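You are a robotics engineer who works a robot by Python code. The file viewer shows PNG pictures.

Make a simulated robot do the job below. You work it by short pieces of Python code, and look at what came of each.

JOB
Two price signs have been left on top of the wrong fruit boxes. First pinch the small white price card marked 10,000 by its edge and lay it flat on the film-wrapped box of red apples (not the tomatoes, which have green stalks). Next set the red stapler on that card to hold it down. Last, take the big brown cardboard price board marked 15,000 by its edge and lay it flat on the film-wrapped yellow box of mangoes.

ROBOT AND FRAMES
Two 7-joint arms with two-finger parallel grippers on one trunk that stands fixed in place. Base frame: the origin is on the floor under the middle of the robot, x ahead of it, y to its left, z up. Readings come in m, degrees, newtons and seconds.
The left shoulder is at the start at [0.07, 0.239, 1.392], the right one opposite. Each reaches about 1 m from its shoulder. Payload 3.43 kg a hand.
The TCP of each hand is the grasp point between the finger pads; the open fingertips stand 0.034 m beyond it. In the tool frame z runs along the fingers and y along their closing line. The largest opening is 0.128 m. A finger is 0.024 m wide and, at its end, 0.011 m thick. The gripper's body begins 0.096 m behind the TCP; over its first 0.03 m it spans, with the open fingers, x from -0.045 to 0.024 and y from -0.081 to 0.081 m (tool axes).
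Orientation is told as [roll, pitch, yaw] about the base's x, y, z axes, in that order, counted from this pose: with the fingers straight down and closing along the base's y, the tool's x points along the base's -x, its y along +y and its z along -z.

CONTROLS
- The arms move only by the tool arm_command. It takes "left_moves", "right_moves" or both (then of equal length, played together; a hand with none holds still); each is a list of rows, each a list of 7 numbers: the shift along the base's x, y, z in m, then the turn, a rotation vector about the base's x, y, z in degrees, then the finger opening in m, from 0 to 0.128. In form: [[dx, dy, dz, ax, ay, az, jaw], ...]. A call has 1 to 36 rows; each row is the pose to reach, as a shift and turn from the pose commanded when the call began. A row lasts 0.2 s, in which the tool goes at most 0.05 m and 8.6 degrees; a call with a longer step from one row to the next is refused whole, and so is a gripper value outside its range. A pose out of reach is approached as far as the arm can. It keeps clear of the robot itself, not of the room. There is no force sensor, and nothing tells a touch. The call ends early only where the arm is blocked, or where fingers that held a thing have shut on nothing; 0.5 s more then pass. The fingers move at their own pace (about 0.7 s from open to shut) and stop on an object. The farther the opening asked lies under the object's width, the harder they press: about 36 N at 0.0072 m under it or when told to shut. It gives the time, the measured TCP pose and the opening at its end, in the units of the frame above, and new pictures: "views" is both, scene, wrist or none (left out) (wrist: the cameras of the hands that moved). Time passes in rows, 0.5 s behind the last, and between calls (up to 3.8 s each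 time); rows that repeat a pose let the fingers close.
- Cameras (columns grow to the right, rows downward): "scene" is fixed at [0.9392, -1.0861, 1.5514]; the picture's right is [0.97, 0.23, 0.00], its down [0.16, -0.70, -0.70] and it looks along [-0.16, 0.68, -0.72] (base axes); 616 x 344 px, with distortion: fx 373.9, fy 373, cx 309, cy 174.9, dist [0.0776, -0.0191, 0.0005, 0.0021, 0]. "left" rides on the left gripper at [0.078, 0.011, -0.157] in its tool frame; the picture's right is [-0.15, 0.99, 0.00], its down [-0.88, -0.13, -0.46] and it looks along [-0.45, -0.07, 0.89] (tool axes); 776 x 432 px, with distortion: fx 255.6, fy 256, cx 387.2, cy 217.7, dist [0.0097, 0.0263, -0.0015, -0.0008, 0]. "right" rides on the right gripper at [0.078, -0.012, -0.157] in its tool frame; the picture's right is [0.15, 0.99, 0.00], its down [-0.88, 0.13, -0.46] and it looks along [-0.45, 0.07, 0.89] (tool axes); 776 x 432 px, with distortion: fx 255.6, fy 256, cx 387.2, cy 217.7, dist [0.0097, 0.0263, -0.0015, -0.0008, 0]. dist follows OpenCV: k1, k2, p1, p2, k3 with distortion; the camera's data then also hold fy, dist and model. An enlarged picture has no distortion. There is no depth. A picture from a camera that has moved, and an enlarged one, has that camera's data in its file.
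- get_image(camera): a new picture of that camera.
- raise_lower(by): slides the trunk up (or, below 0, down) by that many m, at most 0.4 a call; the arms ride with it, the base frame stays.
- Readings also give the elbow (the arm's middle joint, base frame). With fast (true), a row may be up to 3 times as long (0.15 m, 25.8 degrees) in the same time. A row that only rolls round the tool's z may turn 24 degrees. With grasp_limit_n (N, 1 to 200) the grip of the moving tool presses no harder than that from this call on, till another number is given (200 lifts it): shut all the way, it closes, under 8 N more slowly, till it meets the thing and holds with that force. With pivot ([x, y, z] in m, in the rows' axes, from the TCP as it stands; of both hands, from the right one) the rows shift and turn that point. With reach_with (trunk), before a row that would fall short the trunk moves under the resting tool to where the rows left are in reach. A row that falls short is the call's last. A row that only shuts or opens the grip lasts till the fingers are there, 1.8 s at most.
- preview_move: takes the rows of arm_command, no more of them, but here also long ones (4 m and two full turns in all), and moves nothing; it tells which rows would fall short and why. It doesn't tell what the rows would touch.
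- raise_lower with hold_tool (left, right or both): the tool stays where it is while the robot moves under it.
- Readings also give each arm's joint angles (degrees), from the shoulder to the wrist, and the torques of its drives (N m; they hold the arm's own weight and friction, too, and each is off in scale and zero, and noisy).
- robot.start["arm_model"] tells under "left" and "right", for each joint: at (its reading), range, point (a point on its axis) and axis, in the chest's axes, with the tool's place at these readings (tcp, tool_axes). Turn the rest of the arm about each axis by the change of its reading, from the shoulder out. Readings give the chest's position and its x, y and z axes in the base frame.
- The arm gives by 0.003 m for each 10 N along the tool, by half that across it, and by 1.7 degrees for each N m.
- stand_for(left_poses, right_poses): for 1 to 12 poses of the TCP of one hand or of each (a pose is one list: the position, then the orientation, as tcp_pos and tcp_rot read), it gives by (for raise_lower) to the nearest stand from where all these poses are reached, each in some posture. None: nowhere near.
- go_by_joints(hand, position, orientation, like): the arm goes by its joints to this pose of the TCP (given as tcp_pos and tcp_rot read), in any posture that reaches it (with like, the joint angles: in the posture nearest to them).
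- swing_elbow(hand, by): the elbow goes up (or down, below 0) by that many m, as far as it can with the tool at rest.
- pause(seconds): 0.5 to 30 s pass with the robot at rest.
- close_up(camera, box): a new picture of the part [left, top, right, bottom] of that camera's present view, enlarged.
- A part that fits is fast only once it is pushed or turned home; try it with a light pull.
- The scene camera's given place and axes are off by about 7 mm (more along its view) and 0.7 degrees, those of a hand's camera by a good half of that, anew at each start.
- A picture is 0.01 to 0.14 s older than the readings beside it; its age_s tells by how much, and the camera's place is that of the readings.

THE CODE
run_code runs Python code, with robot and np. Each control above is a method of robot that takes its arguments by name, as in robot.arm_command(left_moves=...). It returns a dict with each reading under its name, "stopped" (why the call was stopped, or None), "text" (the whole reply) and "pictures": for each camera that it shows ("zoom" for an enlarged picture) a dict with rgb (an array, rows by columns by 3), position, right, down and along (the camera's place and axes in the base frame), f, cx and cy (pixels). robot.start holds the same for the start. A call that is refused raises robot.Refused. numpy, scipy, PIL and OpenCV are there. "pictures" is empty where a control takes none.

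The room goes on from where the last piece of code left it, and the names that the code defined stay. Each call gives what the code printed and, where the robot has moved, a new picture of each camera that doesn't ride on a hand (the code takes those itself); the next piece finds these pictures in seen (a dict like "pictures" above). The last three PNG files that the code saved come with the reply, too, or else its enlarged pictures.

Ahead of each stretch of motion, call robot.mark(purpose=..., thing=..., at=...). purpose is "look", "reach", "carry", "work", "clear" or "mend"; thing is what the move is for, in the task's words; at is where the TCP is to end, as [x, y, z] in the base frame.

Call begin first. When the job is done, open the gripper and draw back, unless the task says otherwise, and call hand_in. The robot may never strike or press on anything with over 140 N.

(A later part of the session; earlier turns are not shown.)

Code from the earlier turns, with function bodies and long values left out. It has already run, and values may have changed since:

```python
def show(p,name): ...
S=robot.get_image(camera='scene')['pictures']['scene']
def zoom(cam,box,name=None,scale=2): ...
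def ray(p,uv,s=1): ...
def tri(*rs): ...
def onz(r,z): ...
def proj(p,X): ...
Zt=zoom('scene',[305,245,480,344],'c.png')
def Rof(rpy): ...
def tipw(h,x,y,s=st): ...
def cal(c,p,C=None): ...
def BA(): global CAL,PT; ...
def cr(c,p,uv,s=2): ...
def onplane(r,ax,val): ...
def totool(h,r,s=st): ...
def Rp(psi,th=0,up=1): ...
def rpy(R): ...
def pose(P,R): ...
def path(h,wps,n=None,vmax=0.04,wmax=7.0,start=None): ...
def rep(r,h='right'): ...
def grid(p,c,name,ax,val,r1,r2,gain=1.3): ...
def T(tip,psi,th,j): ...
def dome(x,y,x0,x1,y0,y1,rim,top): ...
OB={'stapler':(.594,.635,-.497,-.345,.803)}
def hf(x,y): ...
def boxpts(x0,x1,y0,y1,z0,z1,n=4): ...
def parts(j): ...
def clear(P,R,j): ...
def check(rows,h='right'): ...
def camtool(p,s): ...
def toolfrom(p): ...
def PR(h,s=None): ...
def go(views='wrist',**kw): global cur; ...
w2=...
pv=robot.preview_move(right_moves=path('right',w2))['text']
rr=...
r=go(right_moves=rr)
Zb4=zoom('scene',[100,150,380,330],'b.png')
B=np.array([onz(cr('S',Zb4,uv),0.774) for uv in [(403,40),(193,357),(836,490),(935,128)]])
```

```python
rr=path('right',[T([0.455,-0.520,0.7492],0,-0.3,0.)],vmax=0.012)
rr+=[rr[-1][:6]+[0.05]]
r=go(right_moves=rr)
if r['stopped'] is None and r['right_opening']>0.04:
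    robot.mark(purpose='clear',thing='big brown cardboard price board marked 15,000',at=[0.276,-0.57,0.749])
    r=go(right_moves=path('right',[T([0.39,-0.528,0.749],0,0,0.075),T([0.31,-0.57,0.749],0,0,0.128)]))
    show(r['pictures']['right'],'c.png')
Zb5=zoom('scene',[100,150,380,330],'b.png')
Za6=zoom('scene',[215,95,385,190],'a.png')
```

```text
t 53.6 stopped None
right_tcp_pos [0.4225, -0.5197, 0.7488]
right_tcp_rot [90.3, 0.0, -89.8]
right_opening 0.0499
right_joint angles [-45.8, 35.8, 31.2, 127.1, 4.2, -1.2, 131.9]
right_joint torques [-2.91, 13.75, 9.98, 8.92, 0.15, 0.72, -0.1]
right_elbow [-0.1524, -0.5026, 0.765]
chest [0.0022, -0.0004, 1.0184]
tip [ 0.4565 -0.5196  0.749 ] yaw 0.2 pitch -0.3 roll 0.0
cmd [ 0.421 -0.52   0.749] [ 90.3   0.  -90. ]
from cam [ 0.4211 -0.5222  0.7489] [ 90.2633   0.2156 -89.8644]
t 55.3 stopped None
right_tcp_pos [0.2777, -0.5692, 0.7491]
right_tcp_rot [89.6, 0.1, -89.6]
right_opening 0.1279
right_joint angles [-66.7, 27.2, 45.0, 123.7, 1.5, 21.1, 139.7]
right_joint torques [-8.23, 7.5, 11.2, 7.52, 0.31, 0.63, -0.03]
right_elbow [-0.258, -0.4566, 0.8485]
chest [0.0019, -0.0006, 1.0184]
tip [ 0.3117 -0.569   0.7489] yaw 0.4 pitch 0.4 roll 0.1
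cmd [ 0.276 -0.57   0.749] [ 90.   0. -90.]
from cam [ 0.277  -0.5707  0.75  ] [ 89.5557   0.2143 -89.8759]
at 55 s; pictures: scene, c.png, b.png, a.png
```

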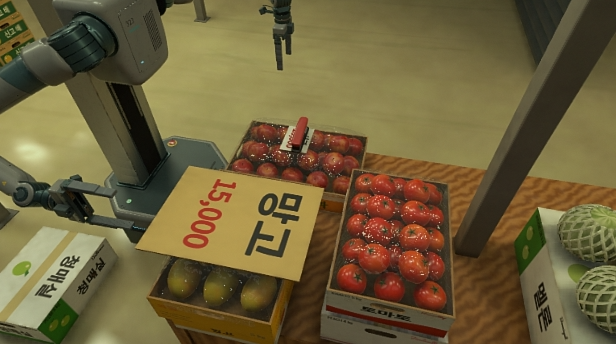

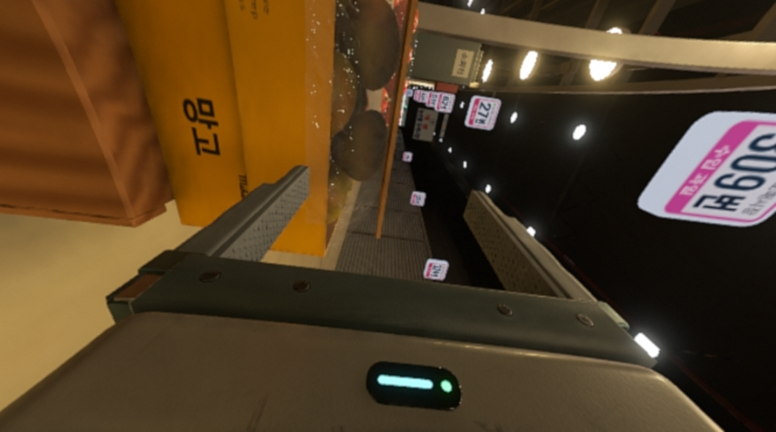

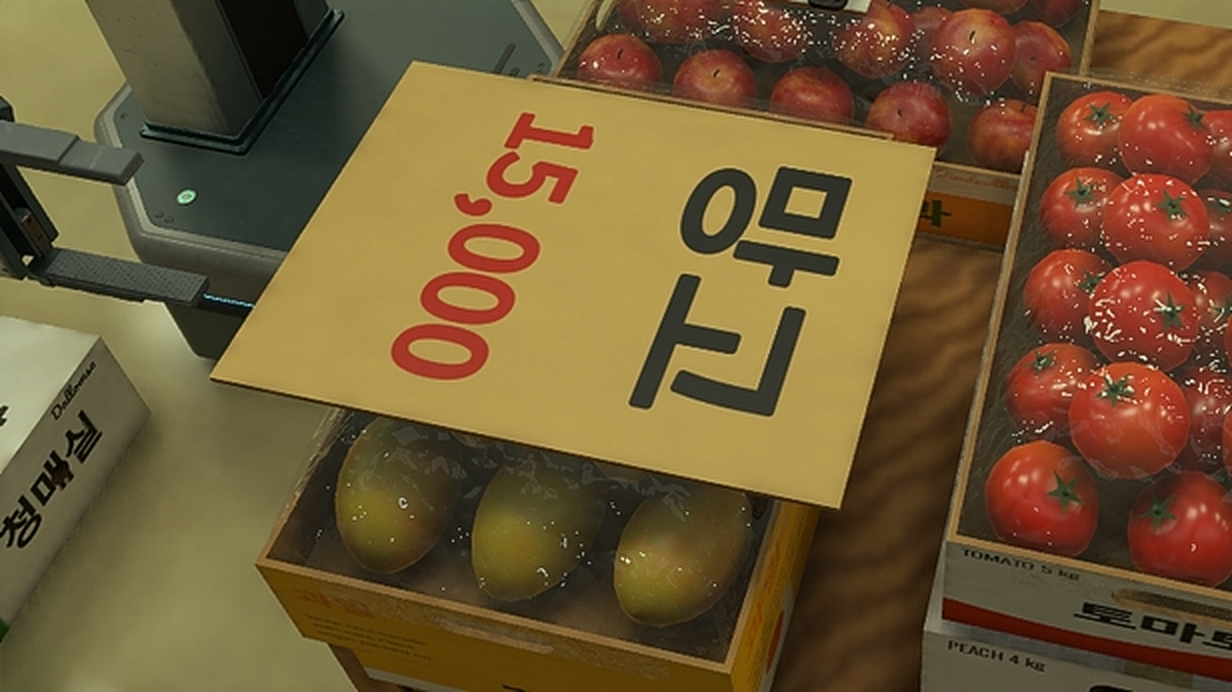

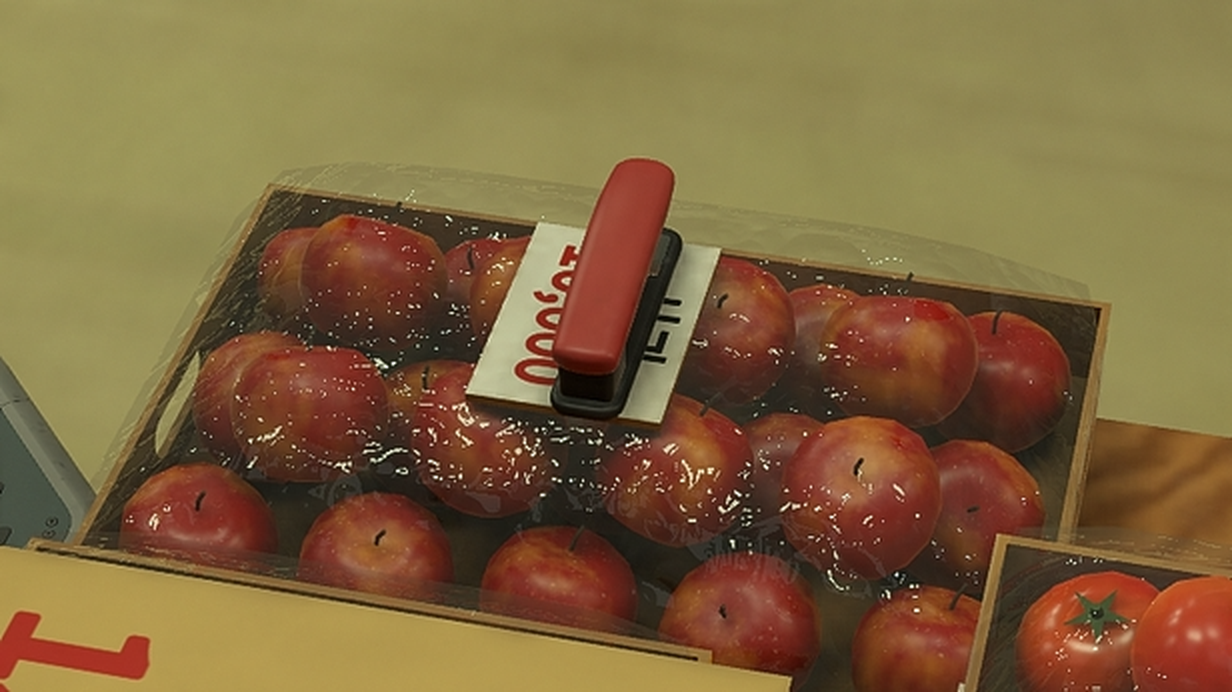

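```python
B=np.array([onz(cr('S',Zb5,uv),0.7513) for uv in [(413,61),(210,376),(839,506),(935,148)]]);print(B,B.mean(0),np.linalg.norm(B-np.roll(B,1,0),axis=1))
print('mango',onz(cr('S',Zb5,(256,564)),.669),PT['m_mm'],onz(cr('S',Zb5,(731,672)),.669),PT['m_pm'])
print('apple',onz(cr('S',Za6,(268,184)),.558),PT['a_mp'],onz(cr('S',Za6,(1110,304)),.558),PT['a_pp'])
print('tomato',onz(cr('S',Zb5,(945,541)),.7185),onz(cr('S',Zt,(163,320)),.7185))
```

```text
[[ 0.4056 -0.373   0.7513]
 [ 0.4053 -0.6705  0.7513]
 [ 0.8227 -0.6701  0.7513]
 [ 0.8225 -0.3731  0.7513]] [ 0.614  -0.5217  0.7513] [0.4169 0.2976 0.4175 0.297 ]
mango [ 0.4546 -0.7496  0.669 ] [ 0.454  -0.7496  0.6691] [ 0.7728 -0.7492  0.669 ] [ 0.7728 -0.7512  0.6699]
apple [0.416  0.1187 0.558 ] [0.4164 0.1203 0.5576] [0.9147 0.1184 0.558 ] [0.9149 0.1191 0.5578]
tomato [ 0.8869 -0.6614  0.7185] [ 0.8878 -0.6612  0.7185]
at 55 s; pictures: none, as the robot has not moved
```

Request:
hand_in()

```text
Handed in.
```

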